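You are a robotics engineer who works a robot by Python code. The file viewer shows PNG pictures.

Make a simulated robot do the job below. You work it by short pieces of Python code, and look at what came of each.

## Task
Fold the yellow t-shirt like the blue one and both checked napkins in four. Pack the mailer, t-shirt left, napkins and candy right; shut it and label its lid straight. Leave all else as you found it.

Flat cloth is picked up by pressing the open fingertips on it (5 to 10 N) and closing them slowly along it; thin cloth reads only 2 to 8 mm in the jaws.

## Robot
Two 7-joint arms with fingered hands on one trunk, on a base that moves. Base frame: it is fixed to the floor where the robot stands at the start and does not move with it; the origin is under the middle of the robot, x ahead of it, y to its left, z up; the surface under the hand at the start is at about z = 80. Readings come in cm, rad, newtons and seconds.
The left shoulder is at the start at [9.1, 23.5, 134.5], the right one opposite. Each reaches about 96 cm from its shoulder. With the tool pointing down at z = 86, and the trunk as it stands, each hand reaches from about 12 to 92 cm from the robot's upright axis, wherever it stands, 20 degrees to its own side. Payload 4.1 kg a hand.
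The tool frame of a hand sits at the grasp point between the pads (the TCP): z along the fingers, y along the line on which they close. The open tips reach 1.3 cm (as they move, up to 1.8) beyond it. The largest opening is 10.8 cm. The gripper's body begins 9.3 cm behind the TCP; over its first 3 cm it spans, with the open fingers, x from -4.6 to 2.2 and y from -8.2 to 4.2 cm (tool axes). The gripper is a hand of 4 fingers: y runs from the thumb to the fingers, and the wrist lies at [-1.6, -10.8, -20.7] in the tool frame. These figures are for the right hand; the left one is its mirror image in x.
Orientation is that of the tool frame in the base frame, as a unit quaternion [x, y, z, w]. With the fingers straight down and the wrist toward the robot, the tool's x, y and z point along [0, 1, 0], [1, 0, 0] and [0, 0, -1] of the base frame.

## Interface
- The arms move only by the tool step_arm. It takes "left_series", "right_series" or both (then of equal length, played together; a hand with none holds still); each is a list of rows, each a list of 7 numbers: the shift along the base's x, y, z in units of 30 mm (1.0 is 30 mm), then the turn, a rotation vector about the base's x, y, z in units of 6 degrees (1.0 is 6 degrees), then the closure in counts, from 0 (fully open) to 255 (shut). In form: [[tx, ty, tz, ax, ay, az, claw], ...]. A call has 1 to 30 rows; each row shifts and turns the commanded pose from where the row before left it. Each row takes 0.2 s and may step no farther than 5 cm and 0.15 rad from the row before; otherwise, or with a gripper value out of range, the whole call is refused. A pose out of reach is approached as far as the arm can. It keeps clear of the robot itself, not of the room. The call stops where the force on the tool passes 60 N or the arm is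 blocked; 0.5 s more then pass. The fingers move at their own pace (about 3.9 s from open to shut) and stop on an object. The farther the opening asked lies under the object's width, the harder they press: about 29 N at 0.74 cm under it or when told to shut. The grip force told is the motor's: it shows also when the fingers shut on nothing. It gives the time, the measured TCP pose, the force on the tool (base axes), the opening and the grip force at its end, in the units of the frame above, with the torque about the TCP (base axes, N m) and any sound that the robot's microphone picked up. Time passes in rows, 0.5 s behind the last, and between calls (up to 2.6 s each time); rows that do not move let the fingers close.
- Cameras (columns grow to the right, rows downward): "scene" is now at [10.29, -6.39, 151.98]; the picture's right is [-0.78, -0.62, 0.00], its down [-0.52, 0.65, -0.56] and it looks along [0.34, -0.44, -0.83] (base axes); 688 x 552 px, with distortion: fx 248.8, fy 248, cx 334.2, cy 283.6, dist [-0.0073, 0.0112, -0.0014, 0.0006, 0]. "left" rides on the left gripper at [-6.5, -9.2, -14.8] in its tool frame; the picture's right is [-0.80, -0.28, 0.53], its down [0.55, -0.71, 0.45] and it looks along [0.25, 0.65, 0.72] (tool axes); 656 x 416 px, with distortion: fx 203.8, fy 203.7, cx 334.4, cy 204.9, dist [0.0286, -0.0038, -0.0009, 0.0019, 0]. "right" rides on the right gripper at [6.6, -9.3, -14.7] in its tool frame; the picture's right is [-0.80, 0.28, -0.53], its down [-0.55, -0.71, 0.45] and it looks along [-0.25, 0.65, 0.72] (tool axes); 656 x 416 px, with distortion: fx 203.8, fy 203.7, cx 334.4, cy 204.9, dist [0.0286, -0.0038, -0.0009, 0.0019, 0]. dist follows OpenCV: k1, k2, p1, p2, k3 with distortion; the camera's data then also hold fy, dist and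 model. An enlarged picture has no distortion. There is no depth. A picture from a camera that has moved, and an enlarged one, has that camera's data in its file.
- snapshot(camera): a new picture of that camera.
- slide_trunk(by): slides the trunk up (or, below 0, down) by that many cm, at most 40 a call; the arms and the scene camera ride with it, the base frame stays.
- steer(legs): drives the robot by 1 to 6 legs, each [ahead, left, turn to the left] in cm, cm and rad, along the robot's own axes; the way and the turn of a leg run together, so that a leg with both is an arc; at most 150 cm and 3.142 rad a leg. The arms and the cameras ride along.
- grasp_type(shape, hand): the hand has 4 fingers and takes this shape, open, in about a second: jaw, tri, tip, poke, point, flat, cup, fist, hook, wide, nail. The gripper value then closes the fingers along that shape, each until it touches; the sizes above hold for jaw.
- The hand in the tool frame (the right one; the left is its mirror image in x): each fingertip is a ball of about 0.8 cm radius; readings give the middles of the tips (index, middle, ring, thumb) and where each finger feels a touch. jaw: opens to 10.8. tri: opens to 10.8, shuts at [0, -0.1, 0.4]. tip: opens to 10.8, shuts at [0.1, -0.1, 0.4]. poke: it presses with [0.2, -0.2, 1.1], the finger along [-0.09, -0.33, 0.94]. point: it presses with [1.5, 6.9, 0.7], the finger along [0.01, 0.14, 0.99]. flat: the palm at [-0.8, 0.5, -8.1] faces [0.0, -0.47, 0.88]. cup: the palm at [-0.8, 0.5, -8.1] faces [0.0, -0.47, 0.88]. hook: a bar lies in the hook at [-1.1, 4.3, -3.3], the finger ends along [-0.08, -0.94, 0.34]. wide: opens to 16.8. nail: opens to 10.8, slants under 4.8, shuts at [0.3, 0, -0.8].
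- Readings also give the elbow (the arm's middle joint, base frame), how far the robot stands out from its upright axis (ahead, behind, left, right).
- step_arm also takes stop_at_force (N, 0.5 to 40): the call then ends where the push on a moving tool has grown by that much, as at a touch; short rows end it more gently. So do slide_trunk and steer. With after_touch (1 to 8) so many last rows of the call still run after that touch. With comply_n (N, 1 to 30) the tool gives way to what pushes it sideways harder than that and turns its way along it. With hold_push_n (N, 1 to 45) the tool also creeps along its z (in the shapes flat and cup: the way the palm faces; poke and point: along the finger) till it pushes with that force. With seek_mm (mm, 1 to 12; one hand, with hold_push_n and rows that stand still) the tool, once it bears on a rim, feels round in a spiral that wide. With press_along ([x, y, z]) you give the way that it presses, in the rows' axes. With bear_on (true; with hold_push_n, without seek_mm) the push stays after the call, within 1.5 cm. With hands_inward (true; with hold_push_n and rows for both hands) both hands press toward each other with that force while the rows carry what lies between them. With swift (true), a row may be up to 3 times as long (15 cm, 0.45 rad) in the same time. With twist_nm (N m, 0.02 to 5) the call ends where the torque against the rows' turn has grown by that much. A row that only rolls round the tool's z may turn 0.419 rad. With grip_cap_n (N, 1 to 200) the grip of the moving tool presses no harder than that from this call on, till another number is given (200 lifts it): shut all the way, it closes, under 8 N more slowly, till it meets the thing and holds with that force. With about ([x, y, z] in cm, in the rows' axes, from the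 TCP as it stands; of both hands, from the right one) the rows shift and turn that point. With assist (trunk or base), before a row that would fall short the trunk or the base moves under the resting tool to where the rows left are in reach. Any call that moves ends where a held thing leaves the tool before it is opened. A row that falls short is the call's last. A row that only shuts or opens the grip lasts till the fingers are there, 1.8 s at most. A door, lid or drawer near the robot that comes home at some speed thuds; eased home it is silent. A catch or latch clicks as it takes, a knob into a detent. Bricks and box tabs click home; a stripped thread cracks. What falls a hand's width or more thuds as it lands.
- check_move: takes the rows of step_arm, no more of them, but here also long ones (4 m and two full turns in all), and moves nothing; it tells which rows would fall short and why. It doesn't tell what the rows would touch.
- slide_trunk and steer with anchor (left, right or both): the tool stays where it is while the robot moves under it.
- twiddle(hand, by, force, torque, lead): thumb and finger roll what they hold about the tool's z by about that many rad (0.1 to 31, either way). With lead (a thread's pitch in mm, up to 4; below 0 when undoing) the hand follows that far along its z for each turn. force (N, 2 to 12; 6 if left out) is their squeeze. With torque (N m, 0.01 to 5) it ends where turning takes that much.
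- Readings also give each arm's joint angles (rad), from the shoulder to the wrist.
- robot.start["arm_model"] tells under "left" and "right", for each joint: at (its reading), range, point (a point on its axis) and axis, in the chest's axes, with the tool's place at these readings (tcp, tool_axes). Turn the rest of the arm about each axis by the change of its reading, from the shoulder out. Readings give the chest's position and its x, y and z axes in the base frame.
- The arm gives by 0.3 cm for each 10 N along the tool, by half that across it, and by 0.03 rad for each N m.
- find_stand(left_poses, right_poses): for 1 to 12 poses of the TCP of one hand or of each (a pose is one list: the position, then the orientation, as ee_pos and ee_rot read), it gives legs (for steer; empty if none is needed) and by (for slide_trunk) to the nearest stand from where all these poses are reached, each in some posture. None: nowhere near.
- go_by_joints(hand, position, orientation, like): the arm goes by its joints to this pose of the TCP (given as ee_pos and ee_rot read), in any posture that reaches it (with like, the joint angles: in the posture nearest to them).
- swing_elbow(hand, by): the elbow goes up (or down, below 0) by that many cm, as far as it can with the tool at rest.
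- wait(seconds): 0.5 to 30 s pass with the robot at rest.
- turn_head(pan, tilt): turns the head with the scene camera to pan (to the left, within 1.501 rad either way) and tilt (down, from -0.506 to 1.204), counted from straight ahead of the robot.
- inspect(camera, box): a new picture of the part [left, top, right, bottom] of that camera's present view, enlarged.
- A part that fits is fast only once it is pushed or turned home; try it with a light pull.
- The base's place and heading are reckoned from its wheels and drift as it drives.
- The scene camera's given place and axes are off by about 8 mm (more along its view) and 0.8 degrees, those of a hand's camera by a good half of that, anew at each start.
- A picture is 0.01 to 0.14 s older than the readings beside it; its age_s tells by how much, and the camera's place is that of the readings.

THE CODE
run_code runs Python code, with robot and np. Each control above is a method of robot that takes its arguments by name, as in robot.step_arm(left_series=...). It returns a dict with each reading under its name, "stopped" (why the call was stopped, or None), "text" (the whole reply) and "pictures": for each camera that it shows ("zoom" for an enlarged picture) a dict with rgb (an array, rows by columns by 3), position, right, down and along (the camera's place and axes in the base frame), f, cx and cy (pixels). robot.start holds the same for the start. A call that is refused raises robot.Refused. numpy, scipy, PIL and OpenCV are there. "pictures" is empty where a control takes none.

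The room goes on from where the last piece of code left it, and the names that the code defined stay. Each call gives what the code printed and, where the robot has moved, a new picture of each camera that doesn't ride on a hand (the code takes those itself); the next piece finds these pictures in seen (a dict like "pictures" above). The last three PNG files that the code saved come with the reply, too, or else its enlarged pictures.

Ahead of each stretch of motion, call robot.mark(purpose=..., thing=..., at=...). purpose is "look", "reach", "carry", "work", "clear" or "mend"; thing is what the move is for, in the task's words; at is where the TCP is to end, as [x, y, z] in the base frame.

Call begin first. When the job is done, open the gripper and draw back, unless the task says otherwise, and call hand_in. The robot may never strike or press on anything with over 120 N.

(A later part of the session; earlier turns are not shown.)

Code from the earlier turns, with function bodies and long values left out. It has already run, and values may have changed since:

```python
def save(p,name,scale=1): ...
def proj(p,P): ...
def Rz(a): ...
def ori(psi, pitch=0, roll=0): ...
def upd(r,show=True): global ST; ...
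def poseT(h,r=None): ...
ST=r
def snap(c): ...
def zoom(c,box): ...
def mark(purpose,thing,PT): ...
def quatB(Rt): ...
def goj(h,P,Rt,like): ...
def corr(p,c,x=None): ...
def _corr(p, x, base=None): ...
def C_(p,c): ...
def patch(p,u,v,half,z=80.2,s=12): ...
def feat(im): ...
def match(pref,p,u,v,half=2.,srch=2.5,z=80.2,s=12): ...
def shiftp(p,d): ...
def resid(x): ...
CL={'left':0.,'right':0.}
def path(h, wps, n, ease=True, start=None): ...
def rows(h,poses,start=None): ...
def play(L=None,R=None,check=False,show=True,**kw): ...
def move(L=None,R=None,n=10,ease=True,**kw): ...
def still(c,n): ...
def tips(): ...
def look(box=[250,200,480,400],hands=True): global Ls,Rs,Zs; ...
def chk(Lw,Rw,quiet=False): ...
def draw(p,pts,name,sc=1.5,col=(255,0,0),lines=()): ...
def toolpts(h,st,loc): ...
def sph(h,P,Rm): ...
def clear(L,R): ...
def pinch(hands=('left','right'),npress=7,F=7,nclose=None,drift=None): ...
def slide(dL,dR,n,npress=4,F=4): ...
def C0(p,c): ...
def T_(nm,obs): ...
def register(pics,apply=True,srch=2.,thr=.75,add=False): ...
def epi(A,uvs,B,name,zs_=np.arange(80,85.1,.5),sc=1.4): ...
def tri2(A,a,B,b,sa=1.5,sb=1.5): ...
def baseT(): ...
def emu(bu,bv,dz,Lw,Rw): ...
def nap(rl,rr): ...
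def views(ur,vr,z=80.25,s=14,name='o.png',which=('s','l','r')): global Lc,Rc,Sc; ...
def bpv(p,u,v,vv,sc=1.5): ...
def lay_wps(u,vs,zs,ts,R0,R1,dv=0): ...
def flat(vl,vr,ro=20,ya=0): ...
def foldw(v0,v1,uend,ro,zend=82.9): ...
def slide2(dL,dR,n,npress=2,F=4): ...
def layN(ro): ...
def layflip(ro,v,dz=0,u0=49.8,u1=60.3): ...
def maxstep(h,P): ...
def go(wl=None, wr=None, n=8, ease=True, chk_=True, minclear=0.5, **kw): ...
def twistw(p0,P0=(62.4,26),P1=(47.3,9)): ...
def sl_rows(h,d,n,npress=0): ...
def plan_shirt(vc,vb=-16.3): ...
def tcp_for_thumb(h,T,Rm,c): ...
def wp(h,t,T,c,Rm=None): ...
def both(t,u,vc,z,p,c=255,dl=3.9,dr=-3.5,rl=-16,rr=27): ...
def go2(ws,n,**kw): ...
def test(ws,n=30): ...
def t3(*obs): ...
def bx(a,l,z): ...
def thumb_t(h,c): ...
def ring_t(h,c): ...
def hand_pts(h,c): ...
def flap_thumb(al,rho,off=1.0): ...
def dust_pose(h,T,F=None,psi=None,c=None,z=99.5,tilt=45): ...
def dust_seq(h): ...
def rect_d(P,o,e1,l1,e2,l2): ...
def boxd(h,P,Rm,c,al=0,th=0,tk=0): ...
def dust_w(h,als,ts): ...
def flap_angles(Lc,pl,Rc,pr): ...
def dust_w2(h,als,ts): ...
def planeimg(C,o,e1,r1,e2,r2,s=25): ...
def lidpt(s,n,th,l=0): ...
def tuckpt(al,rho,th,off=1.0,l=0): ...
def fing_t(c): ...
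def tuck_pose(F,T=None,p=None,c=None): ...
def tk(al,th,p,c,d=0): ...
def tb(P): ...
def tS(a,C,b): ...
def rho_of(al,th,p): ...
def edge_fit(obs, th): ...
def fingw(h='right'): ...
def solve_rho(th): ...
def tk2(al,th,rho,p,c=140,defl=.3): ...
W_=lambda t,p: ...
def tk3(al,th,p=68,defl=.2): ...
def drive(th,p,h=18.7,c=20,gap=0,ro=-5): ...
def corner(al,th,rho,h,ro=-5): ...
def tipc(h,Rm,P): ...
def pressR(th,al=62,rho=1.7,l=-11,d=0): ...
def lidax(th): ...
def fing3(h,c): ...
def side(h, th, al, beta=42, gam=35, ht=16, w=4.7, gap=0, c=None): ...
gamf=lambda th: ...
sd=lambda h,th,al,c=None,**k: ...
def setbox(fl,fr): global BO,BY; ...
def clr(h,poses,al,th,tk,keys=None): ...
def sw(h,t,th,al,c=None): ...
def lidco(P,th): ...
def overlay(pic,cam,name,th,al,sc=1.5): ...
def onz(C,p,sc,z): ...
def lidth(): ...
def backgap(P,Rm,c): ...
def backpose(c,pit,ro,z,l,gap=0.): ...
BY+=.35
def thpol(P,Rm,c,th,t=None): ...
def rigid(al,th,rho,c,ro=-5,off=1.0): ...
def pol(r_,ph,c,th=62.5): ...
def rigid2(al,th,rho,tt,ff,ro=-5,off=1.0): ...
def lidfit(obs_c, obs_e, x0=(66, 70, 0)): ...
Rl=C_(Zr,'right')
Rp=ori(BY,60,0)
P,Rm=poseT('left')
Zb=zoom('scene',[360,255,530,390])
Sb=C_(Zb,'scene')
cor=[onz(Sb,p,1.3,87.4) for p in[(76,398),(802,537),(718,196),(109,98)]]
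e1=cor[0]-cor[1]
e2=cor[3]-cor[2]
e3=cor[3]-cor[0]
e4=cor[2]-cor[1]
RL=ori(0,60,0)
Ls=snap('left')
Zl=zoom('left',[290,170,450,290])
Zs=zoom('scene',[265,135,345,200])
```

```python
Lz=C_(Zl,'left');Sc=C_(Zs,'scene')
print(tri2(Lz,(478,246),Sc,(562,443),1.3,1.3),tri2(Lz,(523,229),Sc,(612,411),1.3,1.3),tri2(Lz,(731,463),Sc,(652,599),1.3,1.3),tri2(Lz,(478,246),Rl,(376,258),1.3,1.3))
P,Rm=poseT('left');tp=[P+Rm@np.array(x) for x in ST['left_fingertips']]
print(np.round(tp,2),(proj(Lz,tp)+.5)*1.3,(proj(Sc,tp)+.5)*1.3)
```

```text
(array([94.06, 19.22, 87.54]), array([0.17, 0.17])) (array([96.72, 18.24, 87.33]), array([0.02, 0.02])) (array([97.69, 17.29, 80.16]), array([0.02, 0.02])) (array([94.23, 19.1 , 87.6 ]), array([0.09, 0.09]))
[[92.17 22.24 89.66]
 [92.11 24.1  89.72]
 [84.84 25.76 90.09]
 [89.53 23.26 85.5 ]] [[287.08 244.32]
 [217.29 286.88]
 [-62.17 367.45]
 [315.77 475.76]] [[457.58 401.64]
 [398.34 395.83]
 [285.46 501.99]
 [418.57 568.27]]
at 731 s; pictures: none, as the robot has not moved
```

```python
PG=np.array([95.33,23.1,87.82])
mark('reach','label',PG)
L=path('left',[(1,PG,RL,190)],6)+[(PG,RL,c) for c in(205,220,235,255,255,255)]
play(L,None,check=True)
r=play(L,None,grip_cap_n=12)
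Zl=zoom('left',[290,170,450,290]);save(Zl,'z.png',1.3);Zs=zoom('scene',[265,135,345,200]);save(Zs,'s.png',1.3);print(ST['left_fingertips'])
Zr=zoom('right',[385,110,455,170]);save(Zr,'r.png',1.3)
```

```text
every row is in reach
left fingertips at the last pose, as now bent (base frame): [[98.4, -14.8, 89.8], [99.0, -13.0, 89.8], [92.9, -8.7, 90.2], [96.3, -12.8, 85.6]]
t 736.2 stopped: None | robot [-0.82, 1.69, -0.375] chest z 113.05
  left T [95.49 23.15 88.05] y [0.5  0.   0.87] z [ 0.87  0.   -0.5 ] F [0.43 0.28 1.4 ] open 0.16 grip 12.6 
      q [ 1.25  0.55 -1.87  0.6  -0.8  -0.72  2.88] elbow [ 43.  34. 104.]
  right T [ 70.74 -26.34  92.34] y [0.18 0.98 0.05] z [ 0.01  0.05 -1.  ] F [-0.98 -0.5  -0.9 ] open 8.01 grip 0.0 
      q [ 1.33  1.03 -1.45  1.   -0.7   1.16  1.75] elbow [ 38. -47. 115.]
  * left_touch: [[-0.9, 0.21, 0.54], [0.95, 0.25, 0.69], -, [-0.22, -0.07, -0.16]]
  * left joints allow a turn about the tool's z of: [0.175, -1.571]
[[-0.94, 0.64, 0.31], [1.03, 0.63, 0.34], [2.75, -0.65, -7.08], [-0.08, -0.76, 0.21]]
at 736 s; pictures: scene, z.png, s.png, r.png
```

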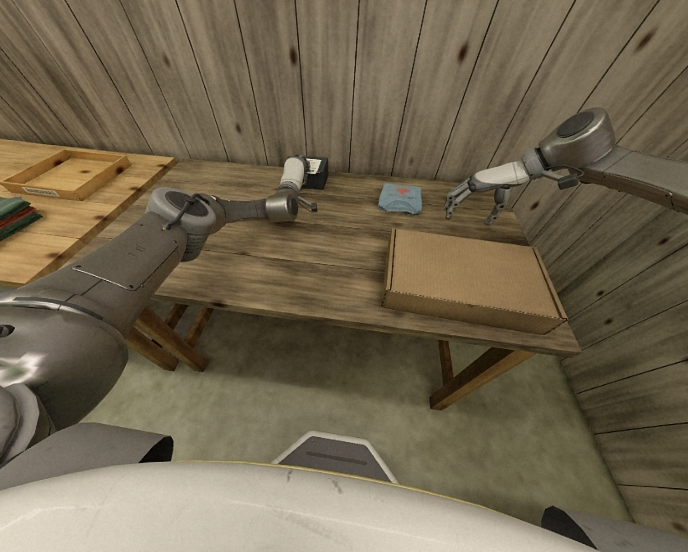

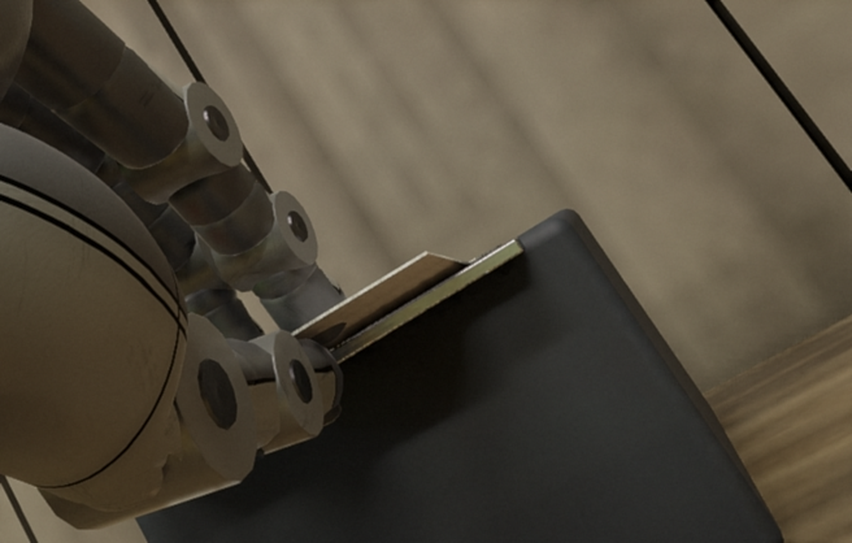

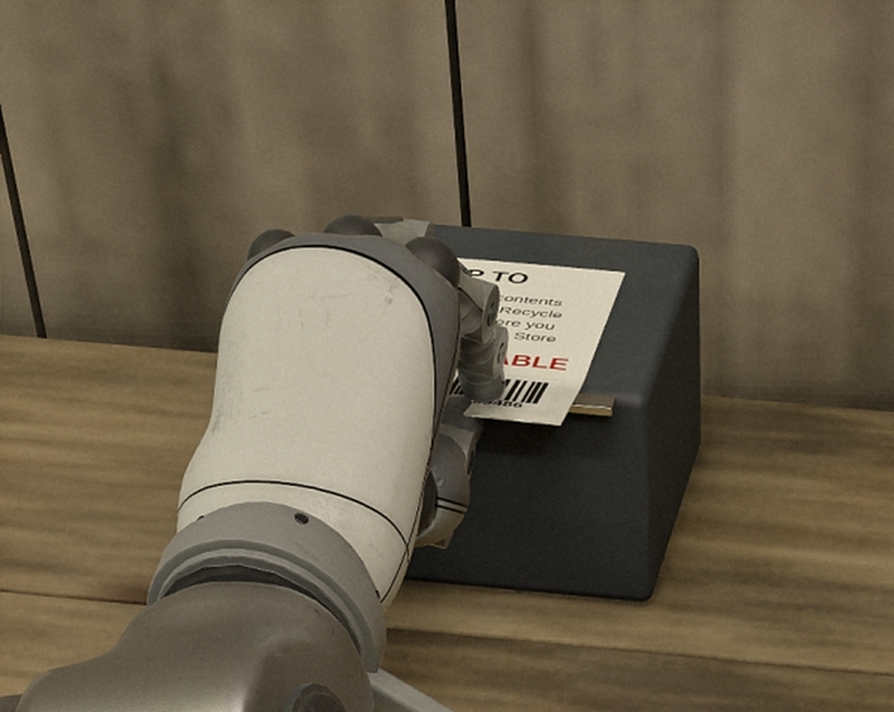

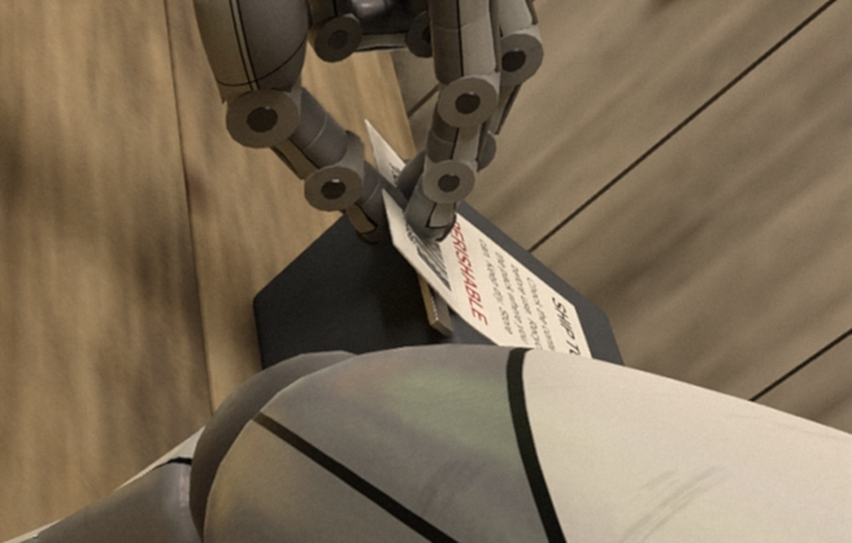

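```python
P,Rm=poseT('left')
ws=[(.28,P+[.35,0,2.3],ori(0,58,0),255),(.65,P+[1.0,0,5.5],ori(0,55,0),255),(1,P+[.6,0,8.5],ori(0,55,0),255)]
mark('work','label (peel off)',ws[-1][1])
r=go(ws,None,12,stop_at_force=9)
Ls=snap('left');save(Ls,'l.png',1.5);Zs=zoom('scene',[255,120,355,200]);save(Zs,'s.png',1.3);print(ST['left_fingertips'])
Zr=zoom('right',[375,70,485,170]);save(Zr,'r.png',1.3)
```

```text
rows 12 clear 36.9
t 740.2 stopped: None | robot [-0.82, 1.69, -0.375] chest z 113.04
  left T [96.   23.15 96.37] y [0.57 0.   0.82] z [ 0.82 -0.   -0.57] F [ 0.72 -1.   -1.7 ] open 0.08 grip 11.8 
      q [ 1.38  0.7  -1.83  0.85 -0.57 -0.62  2.62] elbow [ 43.  37. 111.]
  right T [ 70.75 -26.34  92.33] y [0.18 0.98 0.05] z [ 0.01  0.05 -1.  ] F [-0.93 -0.37 -1.2 ] open 8.01 grip 0.0 
      q [ 1.33  1.03 -1.45  1.   -0.7   1.16  1.75] elbow [ 38. -47. 115.]
  * left_touch: [[-0.98, 0.03, 0.34], [1.04, 0.0, 0.3], -, [-0.18, -0.03, 0.25]]
  * left joints allow a turn about the tool's z of: [0.349, -1.745]
[[-0.95, 0.6, 0.43], [1.01, 0.61, 0.35], [2.72, -0.39, -7.09], [-0.15, -0.61, 0.24]]
at 740 s; pictures: scene, l.png, s.png, r.png
```

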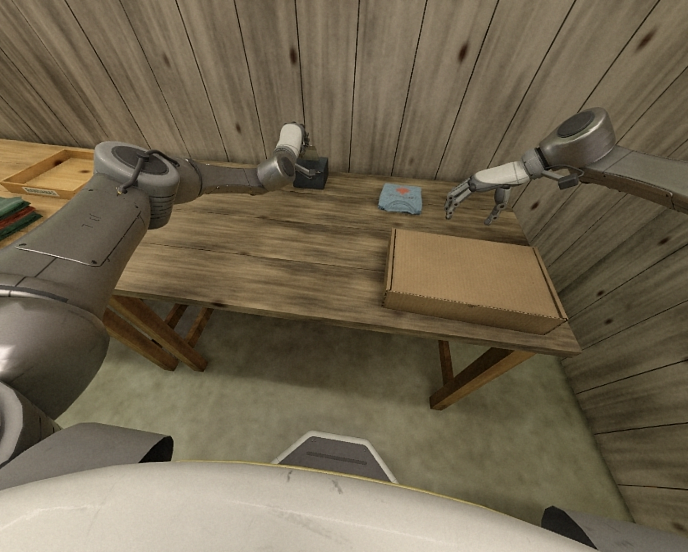

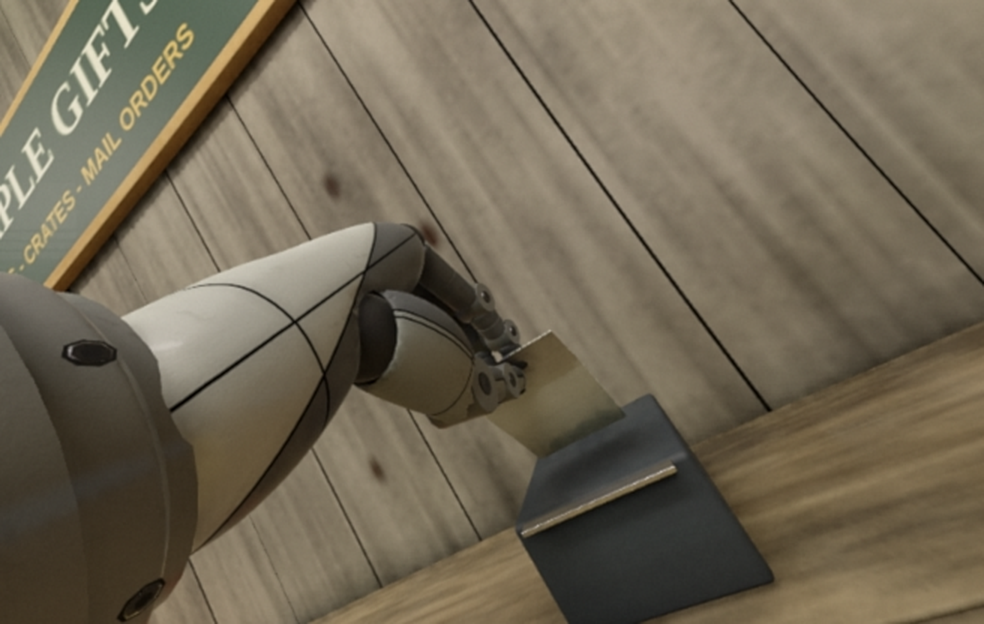

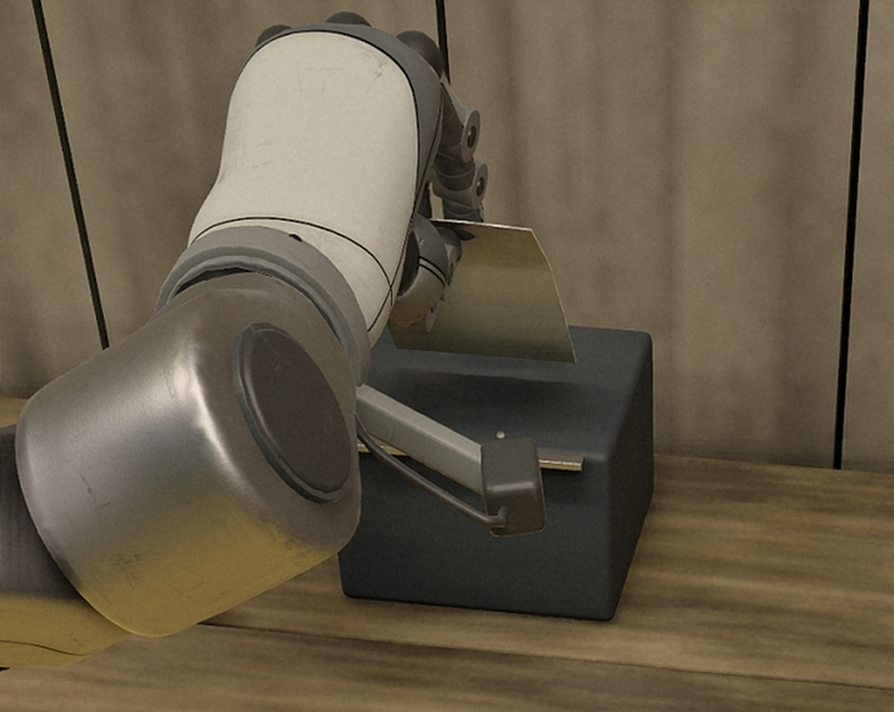

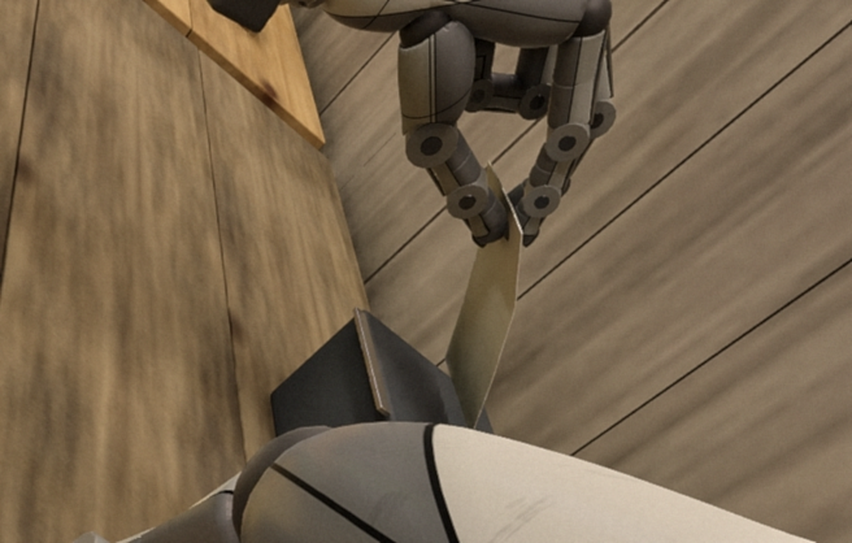

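```python
Lc=C_(Ls,'left');Sc=C_(Zs,'scene');Rc=C_(Zr,'right');P,Rm=poseT('left')
for nm,a,b in[('near R',(552,330),(531,228)),('far R',(626,416),(576,362)),('far L',(540,458),(395,349))]:
    Q,e=tri2(Lc,a,Sc,b,1.5,1.3);print(nm,np.round(Q,2),e,np.round((Q-P)@Rm,2))
for nm,a,b in[('near R',(552,330),(523,236)),('far L',(540,458),(446,363))]:
    Q,e=tri2(Lc,a,Rc,b,1.5,1.3);print(nm,np.round(Q,2),e,np.round((Q-P)@Rm,2))
```

```text
near R [95.17 19.4  96.97] [0.09 0.09] [-3.76  0.   -1.02]
far R [102.64  19.48  88.62] [0.03 0.03] [-3.66 -2.55  9.88]
far L [102.69  27.11  88.63] [0.09 0.09] [ 3.97 -2.49  9.92]
near R [95.27 19.34 97.07] [0.11 0.11] [-3.81  0.14 -0.99]
far L [103.21  27.25  88.6 ] [0.08 0.08] [ 4.11 -2.22 10.36]
at 740 s; pictures: none, as the robot has not moved
```

```python
BY=-3.5;UU=Rz(np.radians(BY))@np.array([1.,0,0]);VV=Rz(np.radians(BY))@np.array([0,1.,0]);LC=np.array([57.6,-25.45,87.45]);BO=np.r_[(LC+11.0*UU)[:2],0]
FE=LC+5.7*UU;fe_t=np.array([.15,-2.55,9.95]);YL=BY-.5
def lab(p,h,back=0):
    Rm=ori(YL,p,0);return FE+[0,0,h]-back*UU-Rm@fe_t,Rm
Pp,Rp=lab(70,1.6);print(Pp)
P,Rm=poseT('left');Pr,Rr=poseT('right')
ws=[(.14,P+[-4,-.5,2.6],ori(0,58,0),255),(.45,[73,10,99.5],ori(-1,64,0),255),(.75,[57,-13,98],ori(-3,69,0),255),(1,Pp,Rp,255)]
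RP2=ori(90+BY,2,-4)
wr=[(.5,Pr+[0,0,.3],Rr,110),(1,FE+5.0*UU+[0,0,5.0],RP2,175)]
mark('carry','label',Pp)
r=go(ws,wr,26)
Ls=snap('left');save(Ls,'l.png',1.5);Zs=zoom('scene',[380,180,560,330]);save(Zs,'s.png',1.3);Rs=snap('right');save(Rs,'r.png',1.5);print(ST['left_fingertips'],ST['right_fingertips'])
```

```text
[ 54.82 -25.36  94.85]
rows 29 clear 9.8
t 746.5 stopped: None | robot [-0.82, 1.69, -0.375] chest z 113.09
  left T [ 54.72 -25.41  94.8 ] y [ 0.35 -0.02  0.94] z [ 0.93 -0.07 -0.35] F [-1.17 -0.04 -2.3 ] open 0.0 grip 12.8 
      q [ 1.11 -0.12 -1.6   1.39 -0.76 -1.78  1.74] elbow [38. 11. 95.]
  right T [ 68.28 -26.13  92.4 ] y [0.06 1.   0.03] z [ 0.07  0.03 -1.  ] F [-0.22 -0.52 -1.  ] open 3.25 grip 0.1 
      q [ 1.32  1.09 -1.43  1.14 -0.75  1.12  1.68] elbow [ 36. -49. 116.]
  * left_touch: [[-1.01, -0.04, 0.4], [0.85, 0.04, 0.36], -, [-0.19, 0.04, 0.21]]
  * left joints allow a turn about the tool's z of: [2.269, -0.349]
  * right joints allow a turn about the tool's z of: [0.873, -5.061]
[[-1.01, 0.5, 0.36], [0.97, 0.66, 0.3], [2.72, -0.39, -7.09], [-0.09, -0.59, 0.24]] [[0.8, 2.41, 0.37], [-0.94, 2.57, 0.39], [-2.67, 2.48, 0.04], [-0.1, -2.58, 0.39]]
at 746 s; pictures: scene, l.png, s.png, r.png
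```

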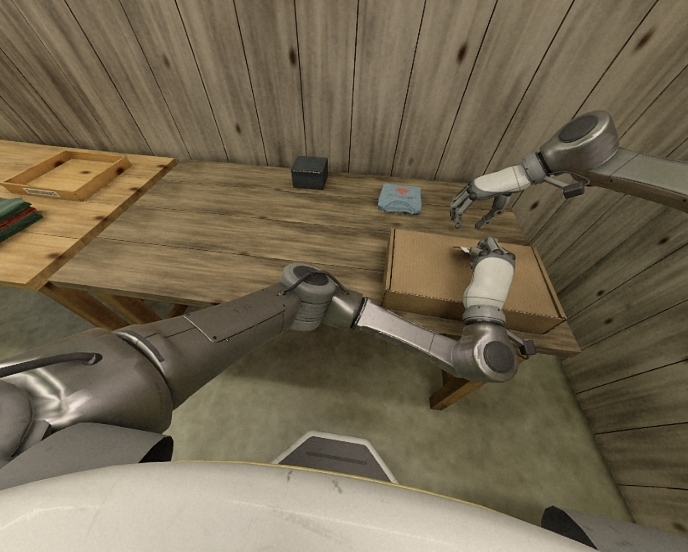

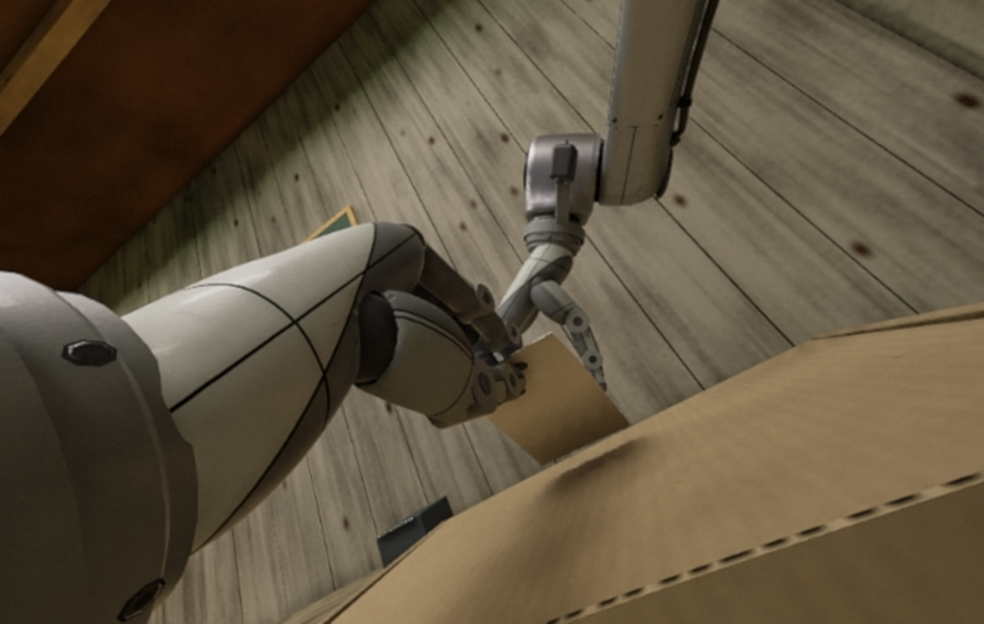

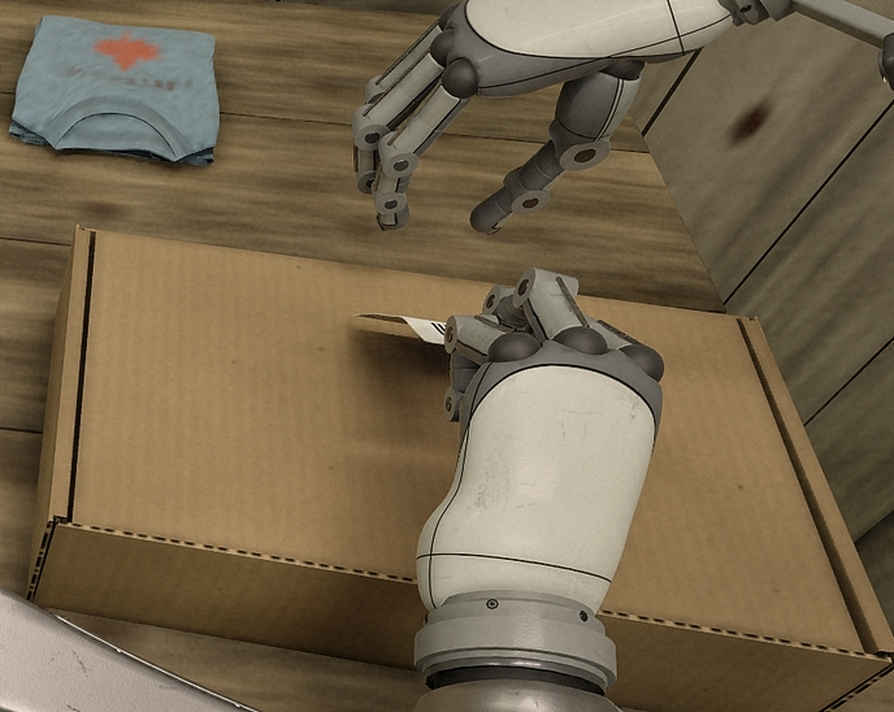

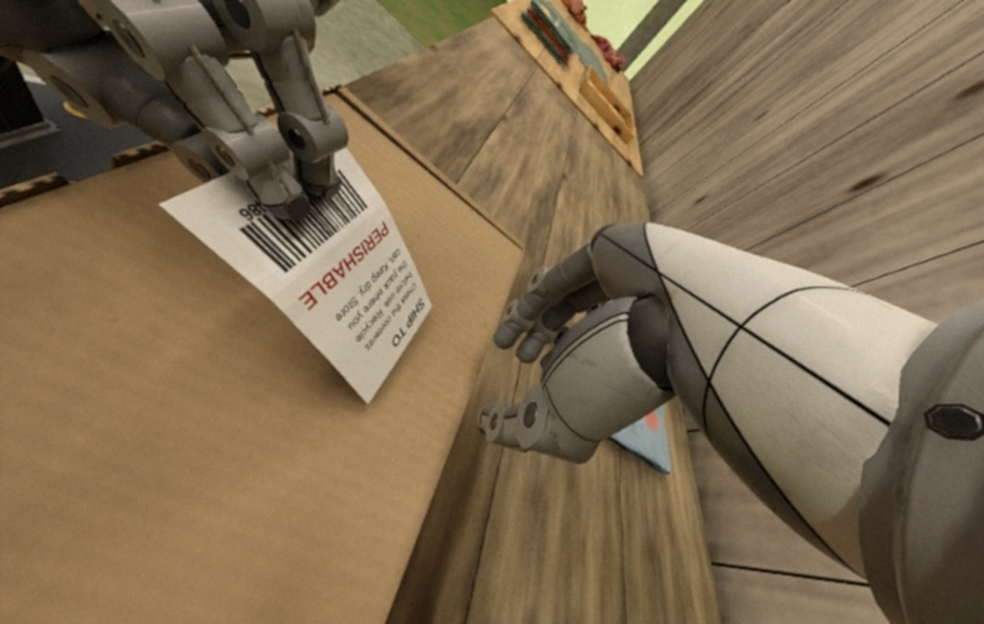

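```python
Lc=C_(Ls,'left');Sc=C_(Zs,'scene');Rc=C_(Rs,'right');P,Rm=poseT('left')
def rel(Q): return np.round((Q-LC)@Rz(np.radians(BY)),2)
o={}
for nm,a,b in[('near R',(552,333),(160,204)),('far R',(630,427),(367,403)),('far L',(543,464),(431,307))]:
    Q,e=tri2(Lc,a,Rc,b,1.5,1.5);o[nm]=Q;print(nm,rel(Q),e,np.round((Q-P)@Rm,2))
Q,e=tri2(Sc,(356,315),Rc,(431,307),1.3,1.5);print('far L',rel(Q),e)
zf=(o['far R'][2]+o['far L'][2])/2
A,B_=onz(Rc,(431,307),1.5,zf),onz(Rc,(367,403),1.5,zf);d=A-B_;print('far edge yaw',np.degrees(np.arctan2(-d[0],d[1])))
A,B_=onz(Rc,(523,250),1.5,87.5),onz(Rc,(388,620),1.5,87.5);d=A-B_;print('hinge yaw',np.degrees(np.arctan2(-d[0],d[1])),rel(A),rel(B_))
```

```text
near R [-3.91 -3.88  7.63] [0.05 0.05] [-3.75 -0.09 -1.02]
far R [ 5.12 -3.78  0.83] [0.01 0.01] [-3.55 -3.31  9.81]
far L [5.29 3.57 1.24] [0.04 0.04] [ 3.81 -2.88  9.75]
far L [5.27 3.66 1.13] [0.04 0.04]
far edge yaw -5.11585537904428
hinge yaw -2.734986032354448 [10.73 18.06  0.05] [ 11.12 -11.03   0.05]
at 746 s; pictures: none, as the robot has not moved
```

```python
YL=-3.3
def lp(a,l,h): return LC+a*UU+l*VV+[0,0,h]
ws=[(.25,lp(-2.65,0,6.2),ori(YL,69,-1),255),(.62,lp(-3.6,0,4.45),ori(YL,62,-1),255),(1,lp(-4.05,0,2.8),ori(YL,55,-1),255)]
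wr=[(.5,lp(8,0,4.9),RP2,175),(1,lp(4.3,0,3.6),RP2,175)]
mark('carry','label',ws[-1][1])
r=go(ws,wr,10)
Ls=snap('left');save(Ls,'l.png',1.5);Zs=zoom('scene',[380,180,560,330]);save(Zs,'s.png',1.3);Rs=snap('right');save(Rs,'r.png',1.5);print(ST['left_fingertips'],ST['right_fingertips'])
```

```text
rows 10 clear 5.1
t 749.7 stopped: None | robot [-0.82, 1.69, -0.375] chest z 113.19
  left T [ 53.58 -25.25  90.31] y [ 0.57 -0.04  0.82] z [ 0.82 -0.07 -0.57] F [-0.29 -4.64 -1.6 ] open 0.0 grip 11.9 
      q [ 1.13 -0.11 -1.62  1.48 -0.5  -1.82  1.77] elbow [38. 11. 95.]
  right T [ 61.92 -25.72  91.11] y [0.06 1.   0.03] z [ 0.07  0.03 -1.  ] F [-1.08 -1.08 -0.3 ] open 3.25 grip 0.1 
      q [ 1.26  1.23 -1.42  1.43 -0.8   1.    1.76] elbow [ 32. -53. 116.]
  * left_touch: [[-1.01, -0.04, 0.46], [0.9, 0.04, 0.27], -, [-0.23, 0.02, 0.28]]
  * left joints allow a turn about the tool's z of: [2.269, -0.349]
  * right joints allow a turn about the tool's z of: [0.873, -5.061]
[[-1.01, 0.5, 0.36], [0.97, 0.66, 0.3], [2.72, -0.39, -7.09], [-0.07, -0.73, 0.24]] [[0.8, 2.41, 0.37], [-0.94, 2.57, 0.39], [-2.67, 2.48, 0.04], [-0.16, -2.53, 0.45]]
at 750 s; pictures: scene, l.png, s.png, r.png
```

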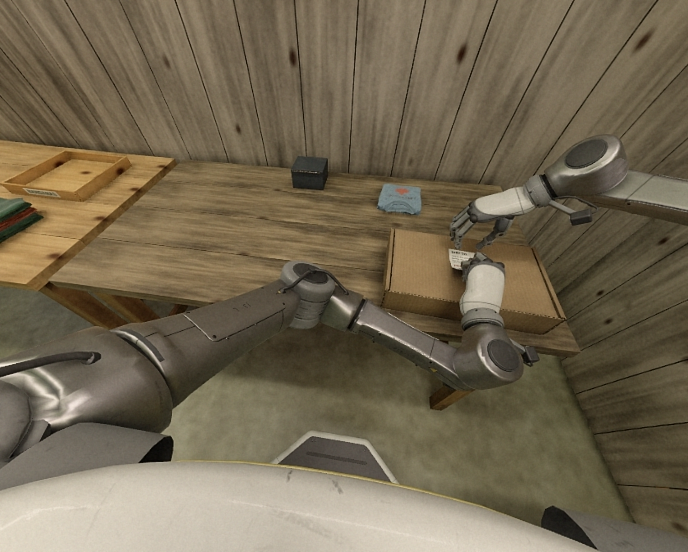

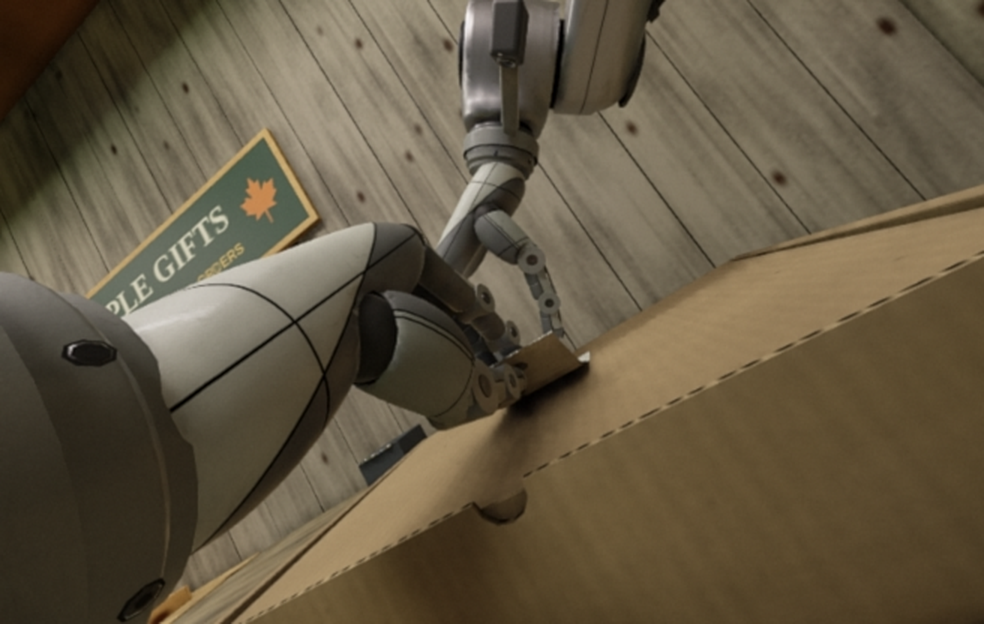

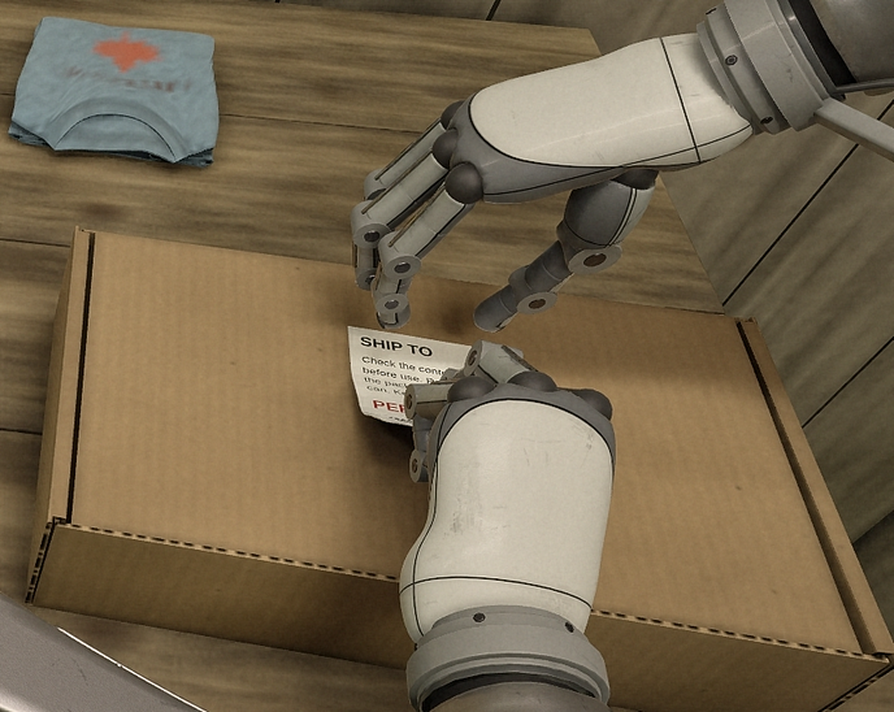

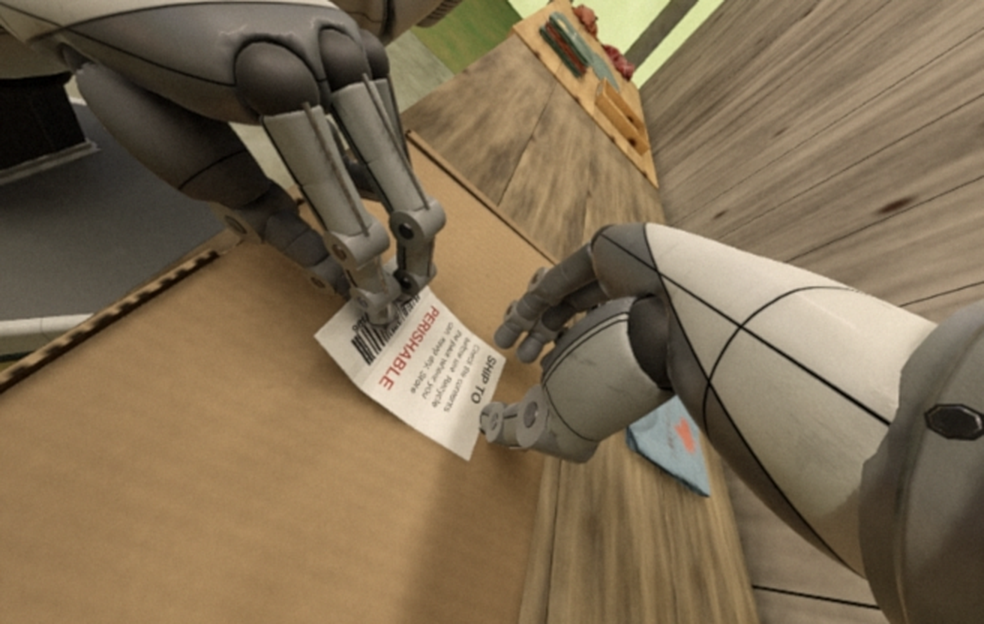

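```python
Sc=C_(Zs,'scene');Rc=C_(Rs,'right')
yw=lambda A,B_:round(float(np.degrees(np.arctan2(-(A-B_)[0],(A-B_)[1]))),2)
A,B_=onz(Rc,(506,359),1.5,87.55),onz(Rc,(469,461),1.5,87.55);print('label R cam',yw(A,B_),rel(A),rel(B_))
A,B_=onz(Sc,(348,326),1.3,87.55),onz(Sc,(473,346),1.3,87.55);print('label scene',yw(A,B_),rel(A),rel(B_))
A,B_=onz(Sc,(96,231),1.3,87.55),onz(Sc,(737,317),1.3,87.55);print('hinge scene',yw(A,B_),rel(A),rel(B_))
A,B_=onz(Sc,(51,517),1.3,87.4),onz(Sc,(893,657),1.3,87.4);print('front scene',yw(A,B_),rel(A),rel(B_))
```

```text
label R cam -5.31 [5.69 3.58 0.1 ] [ 5.45 -4.04  0.1 ]
label scene -4.97 [5.54 3.61 0.1 ] [ 5.37 -2.98  0.1 ]
hinge scene -3.21 [10.77 17.73  0.1 ] [ 10.95 -17.85   0.1 ]
front scene -3.44 [-11.13  18.68  -0.05] [-11.09 -18.74  -0.05]
at 750 s; pictures: none, as the robot has not moved
```

```python
P,Rm=poseT('left');c0=lp(0,0,0);M=Rz(np.radians(1.9));Pl=c0+M@(P-c0)
mark('work','label (press on)',lp(4.0,0,.8))
r=go([(1,Pl,M@Rm,255)],[(1,lp(4.1,0,2.3),RP2,175)],3)
Rs=snap('right');save(Rs,'r0.png',1.5)
r=play(None,path('right',[(1,lp(4.0,0,.5),RP2,175)],6,ease=False),stop_at_force=9)
Zs=zoom('scene',[380,180,560,330]);save(Zs,'s.png',1.3);Rs=snap('right');save(Rs,'r.png',1.5);print(rel(poseT('right')[0]))
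```

```text
rows 3 clear 4.6
t 750.8 stopped: None | robot [-0.82, 1.69, -0.375] chest z 113.19
  left T [ 53.57 -25.36  90.28] y [ 0.57 -0.02  0.82] z [ 0.82 -0.04 -0.57] F [ 0.5  -0.98 -1.8 ] open 0.0 grip 12.3 
      q [ 1.12 -0.14 -1.62  1.45 -0.5  -1.84  1.77] elbow [38. 10. 95.]
  right T [ 61.75 -25.68  89.69] y [0.06 1.   0.03] z [ 0.07  0.03 -1.  ] F [-2.1   0.13  0.7 ] open 3.25 grip 0.1 
      q [ 1.24  1.23 -1.42  1.44 -0.8   0.97  1.76] elbow [ 32. -53. 115.]
  * left_touch: [[-0.97, -0.02, 0.36], [0.86, 0.02, 0.29], -, [-0.22, -0.12, 0.31]]
  * left joints allow a turn about the tool's z of: [2.269, -0.349]
  * right joints allow a turn about the tool's z of: [0.873, -5.061]
t 752.8 stopped: stopped in row 6 (right hand): the force on the tool changed by as much as was asked; the commanded pose now lies on the row's line, as far along as the tool got | robot [-0.82, 1.69, -0.375] chest z 113.18
  left T [ 53.56 -25.42  90.26] y [ 0.57 -0.02  0.82] z [ 0.82 -0.04 -0.57] F [ 0.34 -2.45 -1.9 ] open 0.0 grip 12.5 
      q [ 1.12 -0.14 -1.62  1.45 -0.5  -1.84  1.77] elbow [38. 10. 95.]
  right T [ 61.7  -25.66  88.88] y [0.06 1.   0.03] z [ 0.07  0.03 -1.  ] F [-1.43  0.07  0.2 ] open 3.59 grip 0.0 
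      q [ 1.23  1.22 -1.43  1.43 -0.81  0.96  1.75] elbow [ 32. -53. 115.]
  * left_touch: [[-1.02, 0.0, 0.32], [0.89, -0.02, 0.24], -, [-0.16, -0.11, 0.3]]
  * right joints allow a turn about the tool's z of: [0.873, -5.061]
  * stopped in row 6 (right hand): the force on the tool changed by as much as was asked; the commanded pose now lies on the row's line, as far along as the tool got
[4.11 0.04 1.43]
at 753 s; pictures: scene, r0.png, s.png, r.png
```

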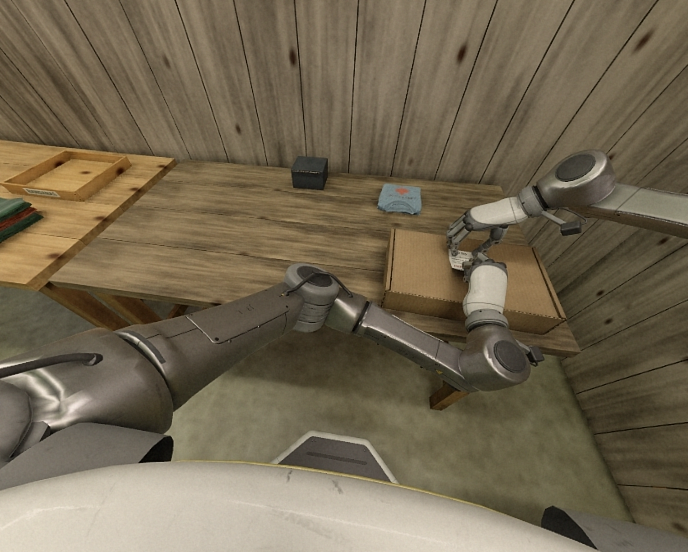

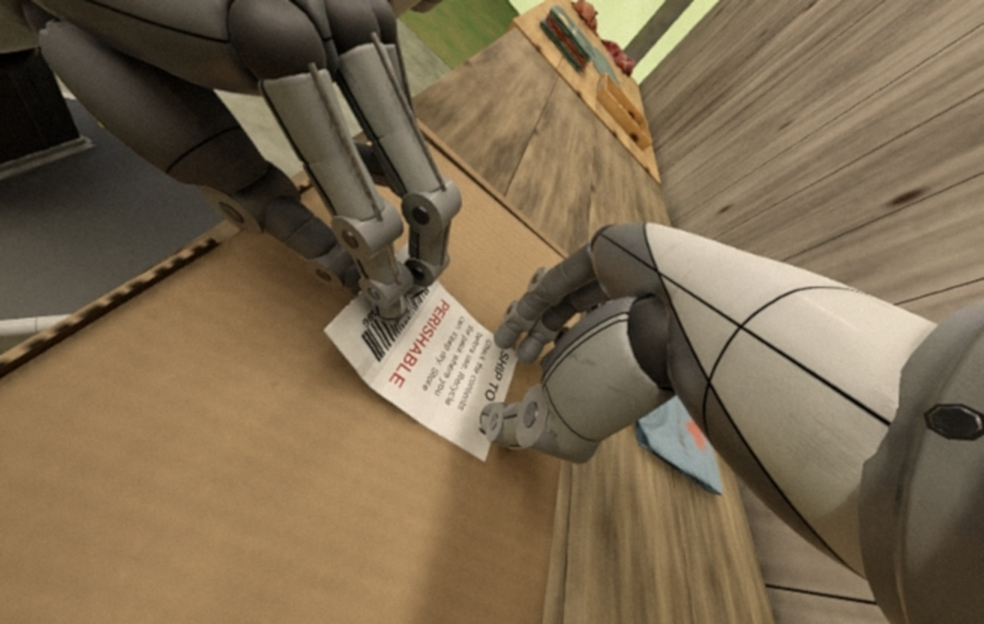

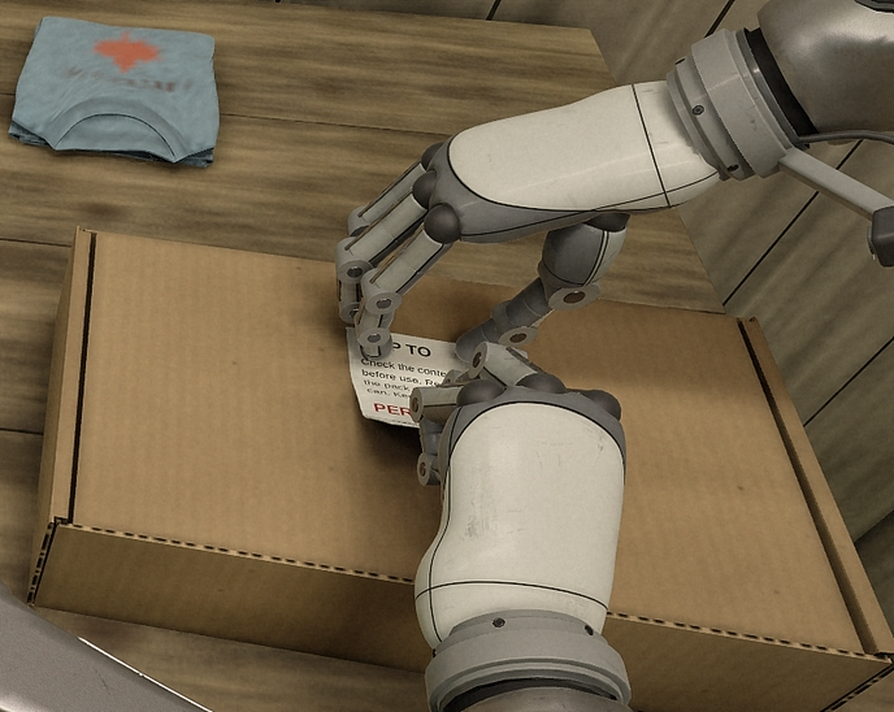

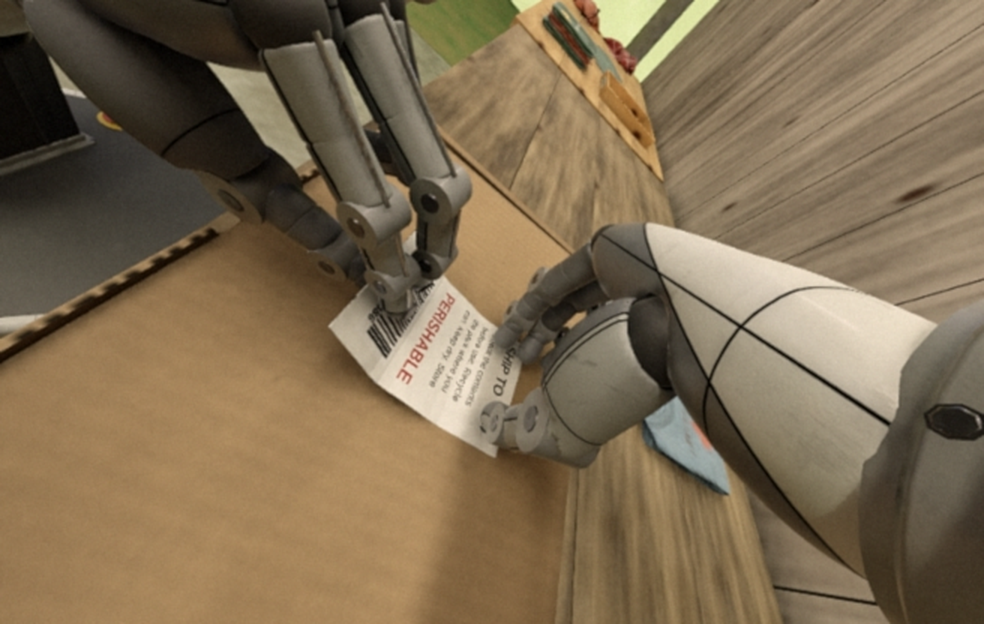

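```python
r=play(None,still(175,4),hold_push_n=8,bear_on=True)
P,Rm=poseT('left')
ws=[(.25,P+[0,0,.45],Rm,222),(.55,P-2.2*UU+[0,0,.7],Rm,218),(1,P-5.5*UU+[0,0,3.0],ori(YL,45,0),215)]
mark('clear','label',ws[-1][1])
r=go(ws,None,10)
Ls=snap('left');save(Ls,'l.png',1.5);Zs=zoom('scene',[380,180,560,330]);save(Zs,'s.png',1.3);Rs=snap('right');save(Rs,'r.png',1.5);print(rel(poseT('right')[0]))
```

```text
t 754.1 stopped: None | robot [-0.82, 1.69, -0.375] chest z 113.2
  left T [ 53.54 -25.4   90.29] y [ 0.57 -0.02  0.82] z [ 0.82 -0.04 -0.57] F [ 0.3 -2.9 -1.9] open 0.0 grip 12.0 
      q [ 1.12 -0.14 -1.62  1.45 -0.5  -1.84  1.77] elbow [38. 10. 95.]
  right T [ 61.67 -25.65  88.91] y [0.06 1.   0.04] z [ 0.07  0.03 -1.  ] F [-1.73 -0.26  7.1 ] open 3.43 grip 0.0 
      q [ 1.22  1.22 -1.42  1.43 -0.8   0.97  1.74] elbow [ 32. -53. 115.]
  * left_touch: [[-1.01, 0.08, 0.23], [0.85, -0.03, 0.24], -, [-0.31, -0.04, 0.32]]
  * right_touch: [-, -, -, [0.17, -2.9, 1.28]]
  * right joints allow a turn about the tool's z of: [0.873, -5.061]
rows 10 clear 4.5
t 757.3 stopped: None | robot [-0.82, 1.69, -0.375] chest z 113.22
  left T [ 48.09 -25.01  93.24] y [ 0.7  -0.04  0.71] z [ 0.71 -0.04 -0.7 ] F [ 0.72 -0.46 -0.7 ] open 1.56 grip 0.2 
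      q [ 1.2  -0.14 -1.57  1.69 -0.28 -2.02  1.71] elbow [39.  9. 97.]
  right T [ 61.61 -25.52  88.93] y [0.06 1.   0.04] z [ 0.07  0.03 -1.  ] F [-2.6   2.73 10.1 ] open 3.22 grip 0.0 
      q [ 1.22  1.22 -1.42  1.43 -0.8   0.97  1.74] elbow [ 32. -53. 115.]
  * left_touch: [-, -, -, [0.11, -1.01, 0.22]]
  * right_touch: [-, -, -, [0.17, -2.81, 1.3]]
  * left joints allow a turn about the tool's z of: [2.269, -0.175]
[4.01 0.18 1.48]
at 757 s; pictures: scene, l.png, s.png, r.png
```

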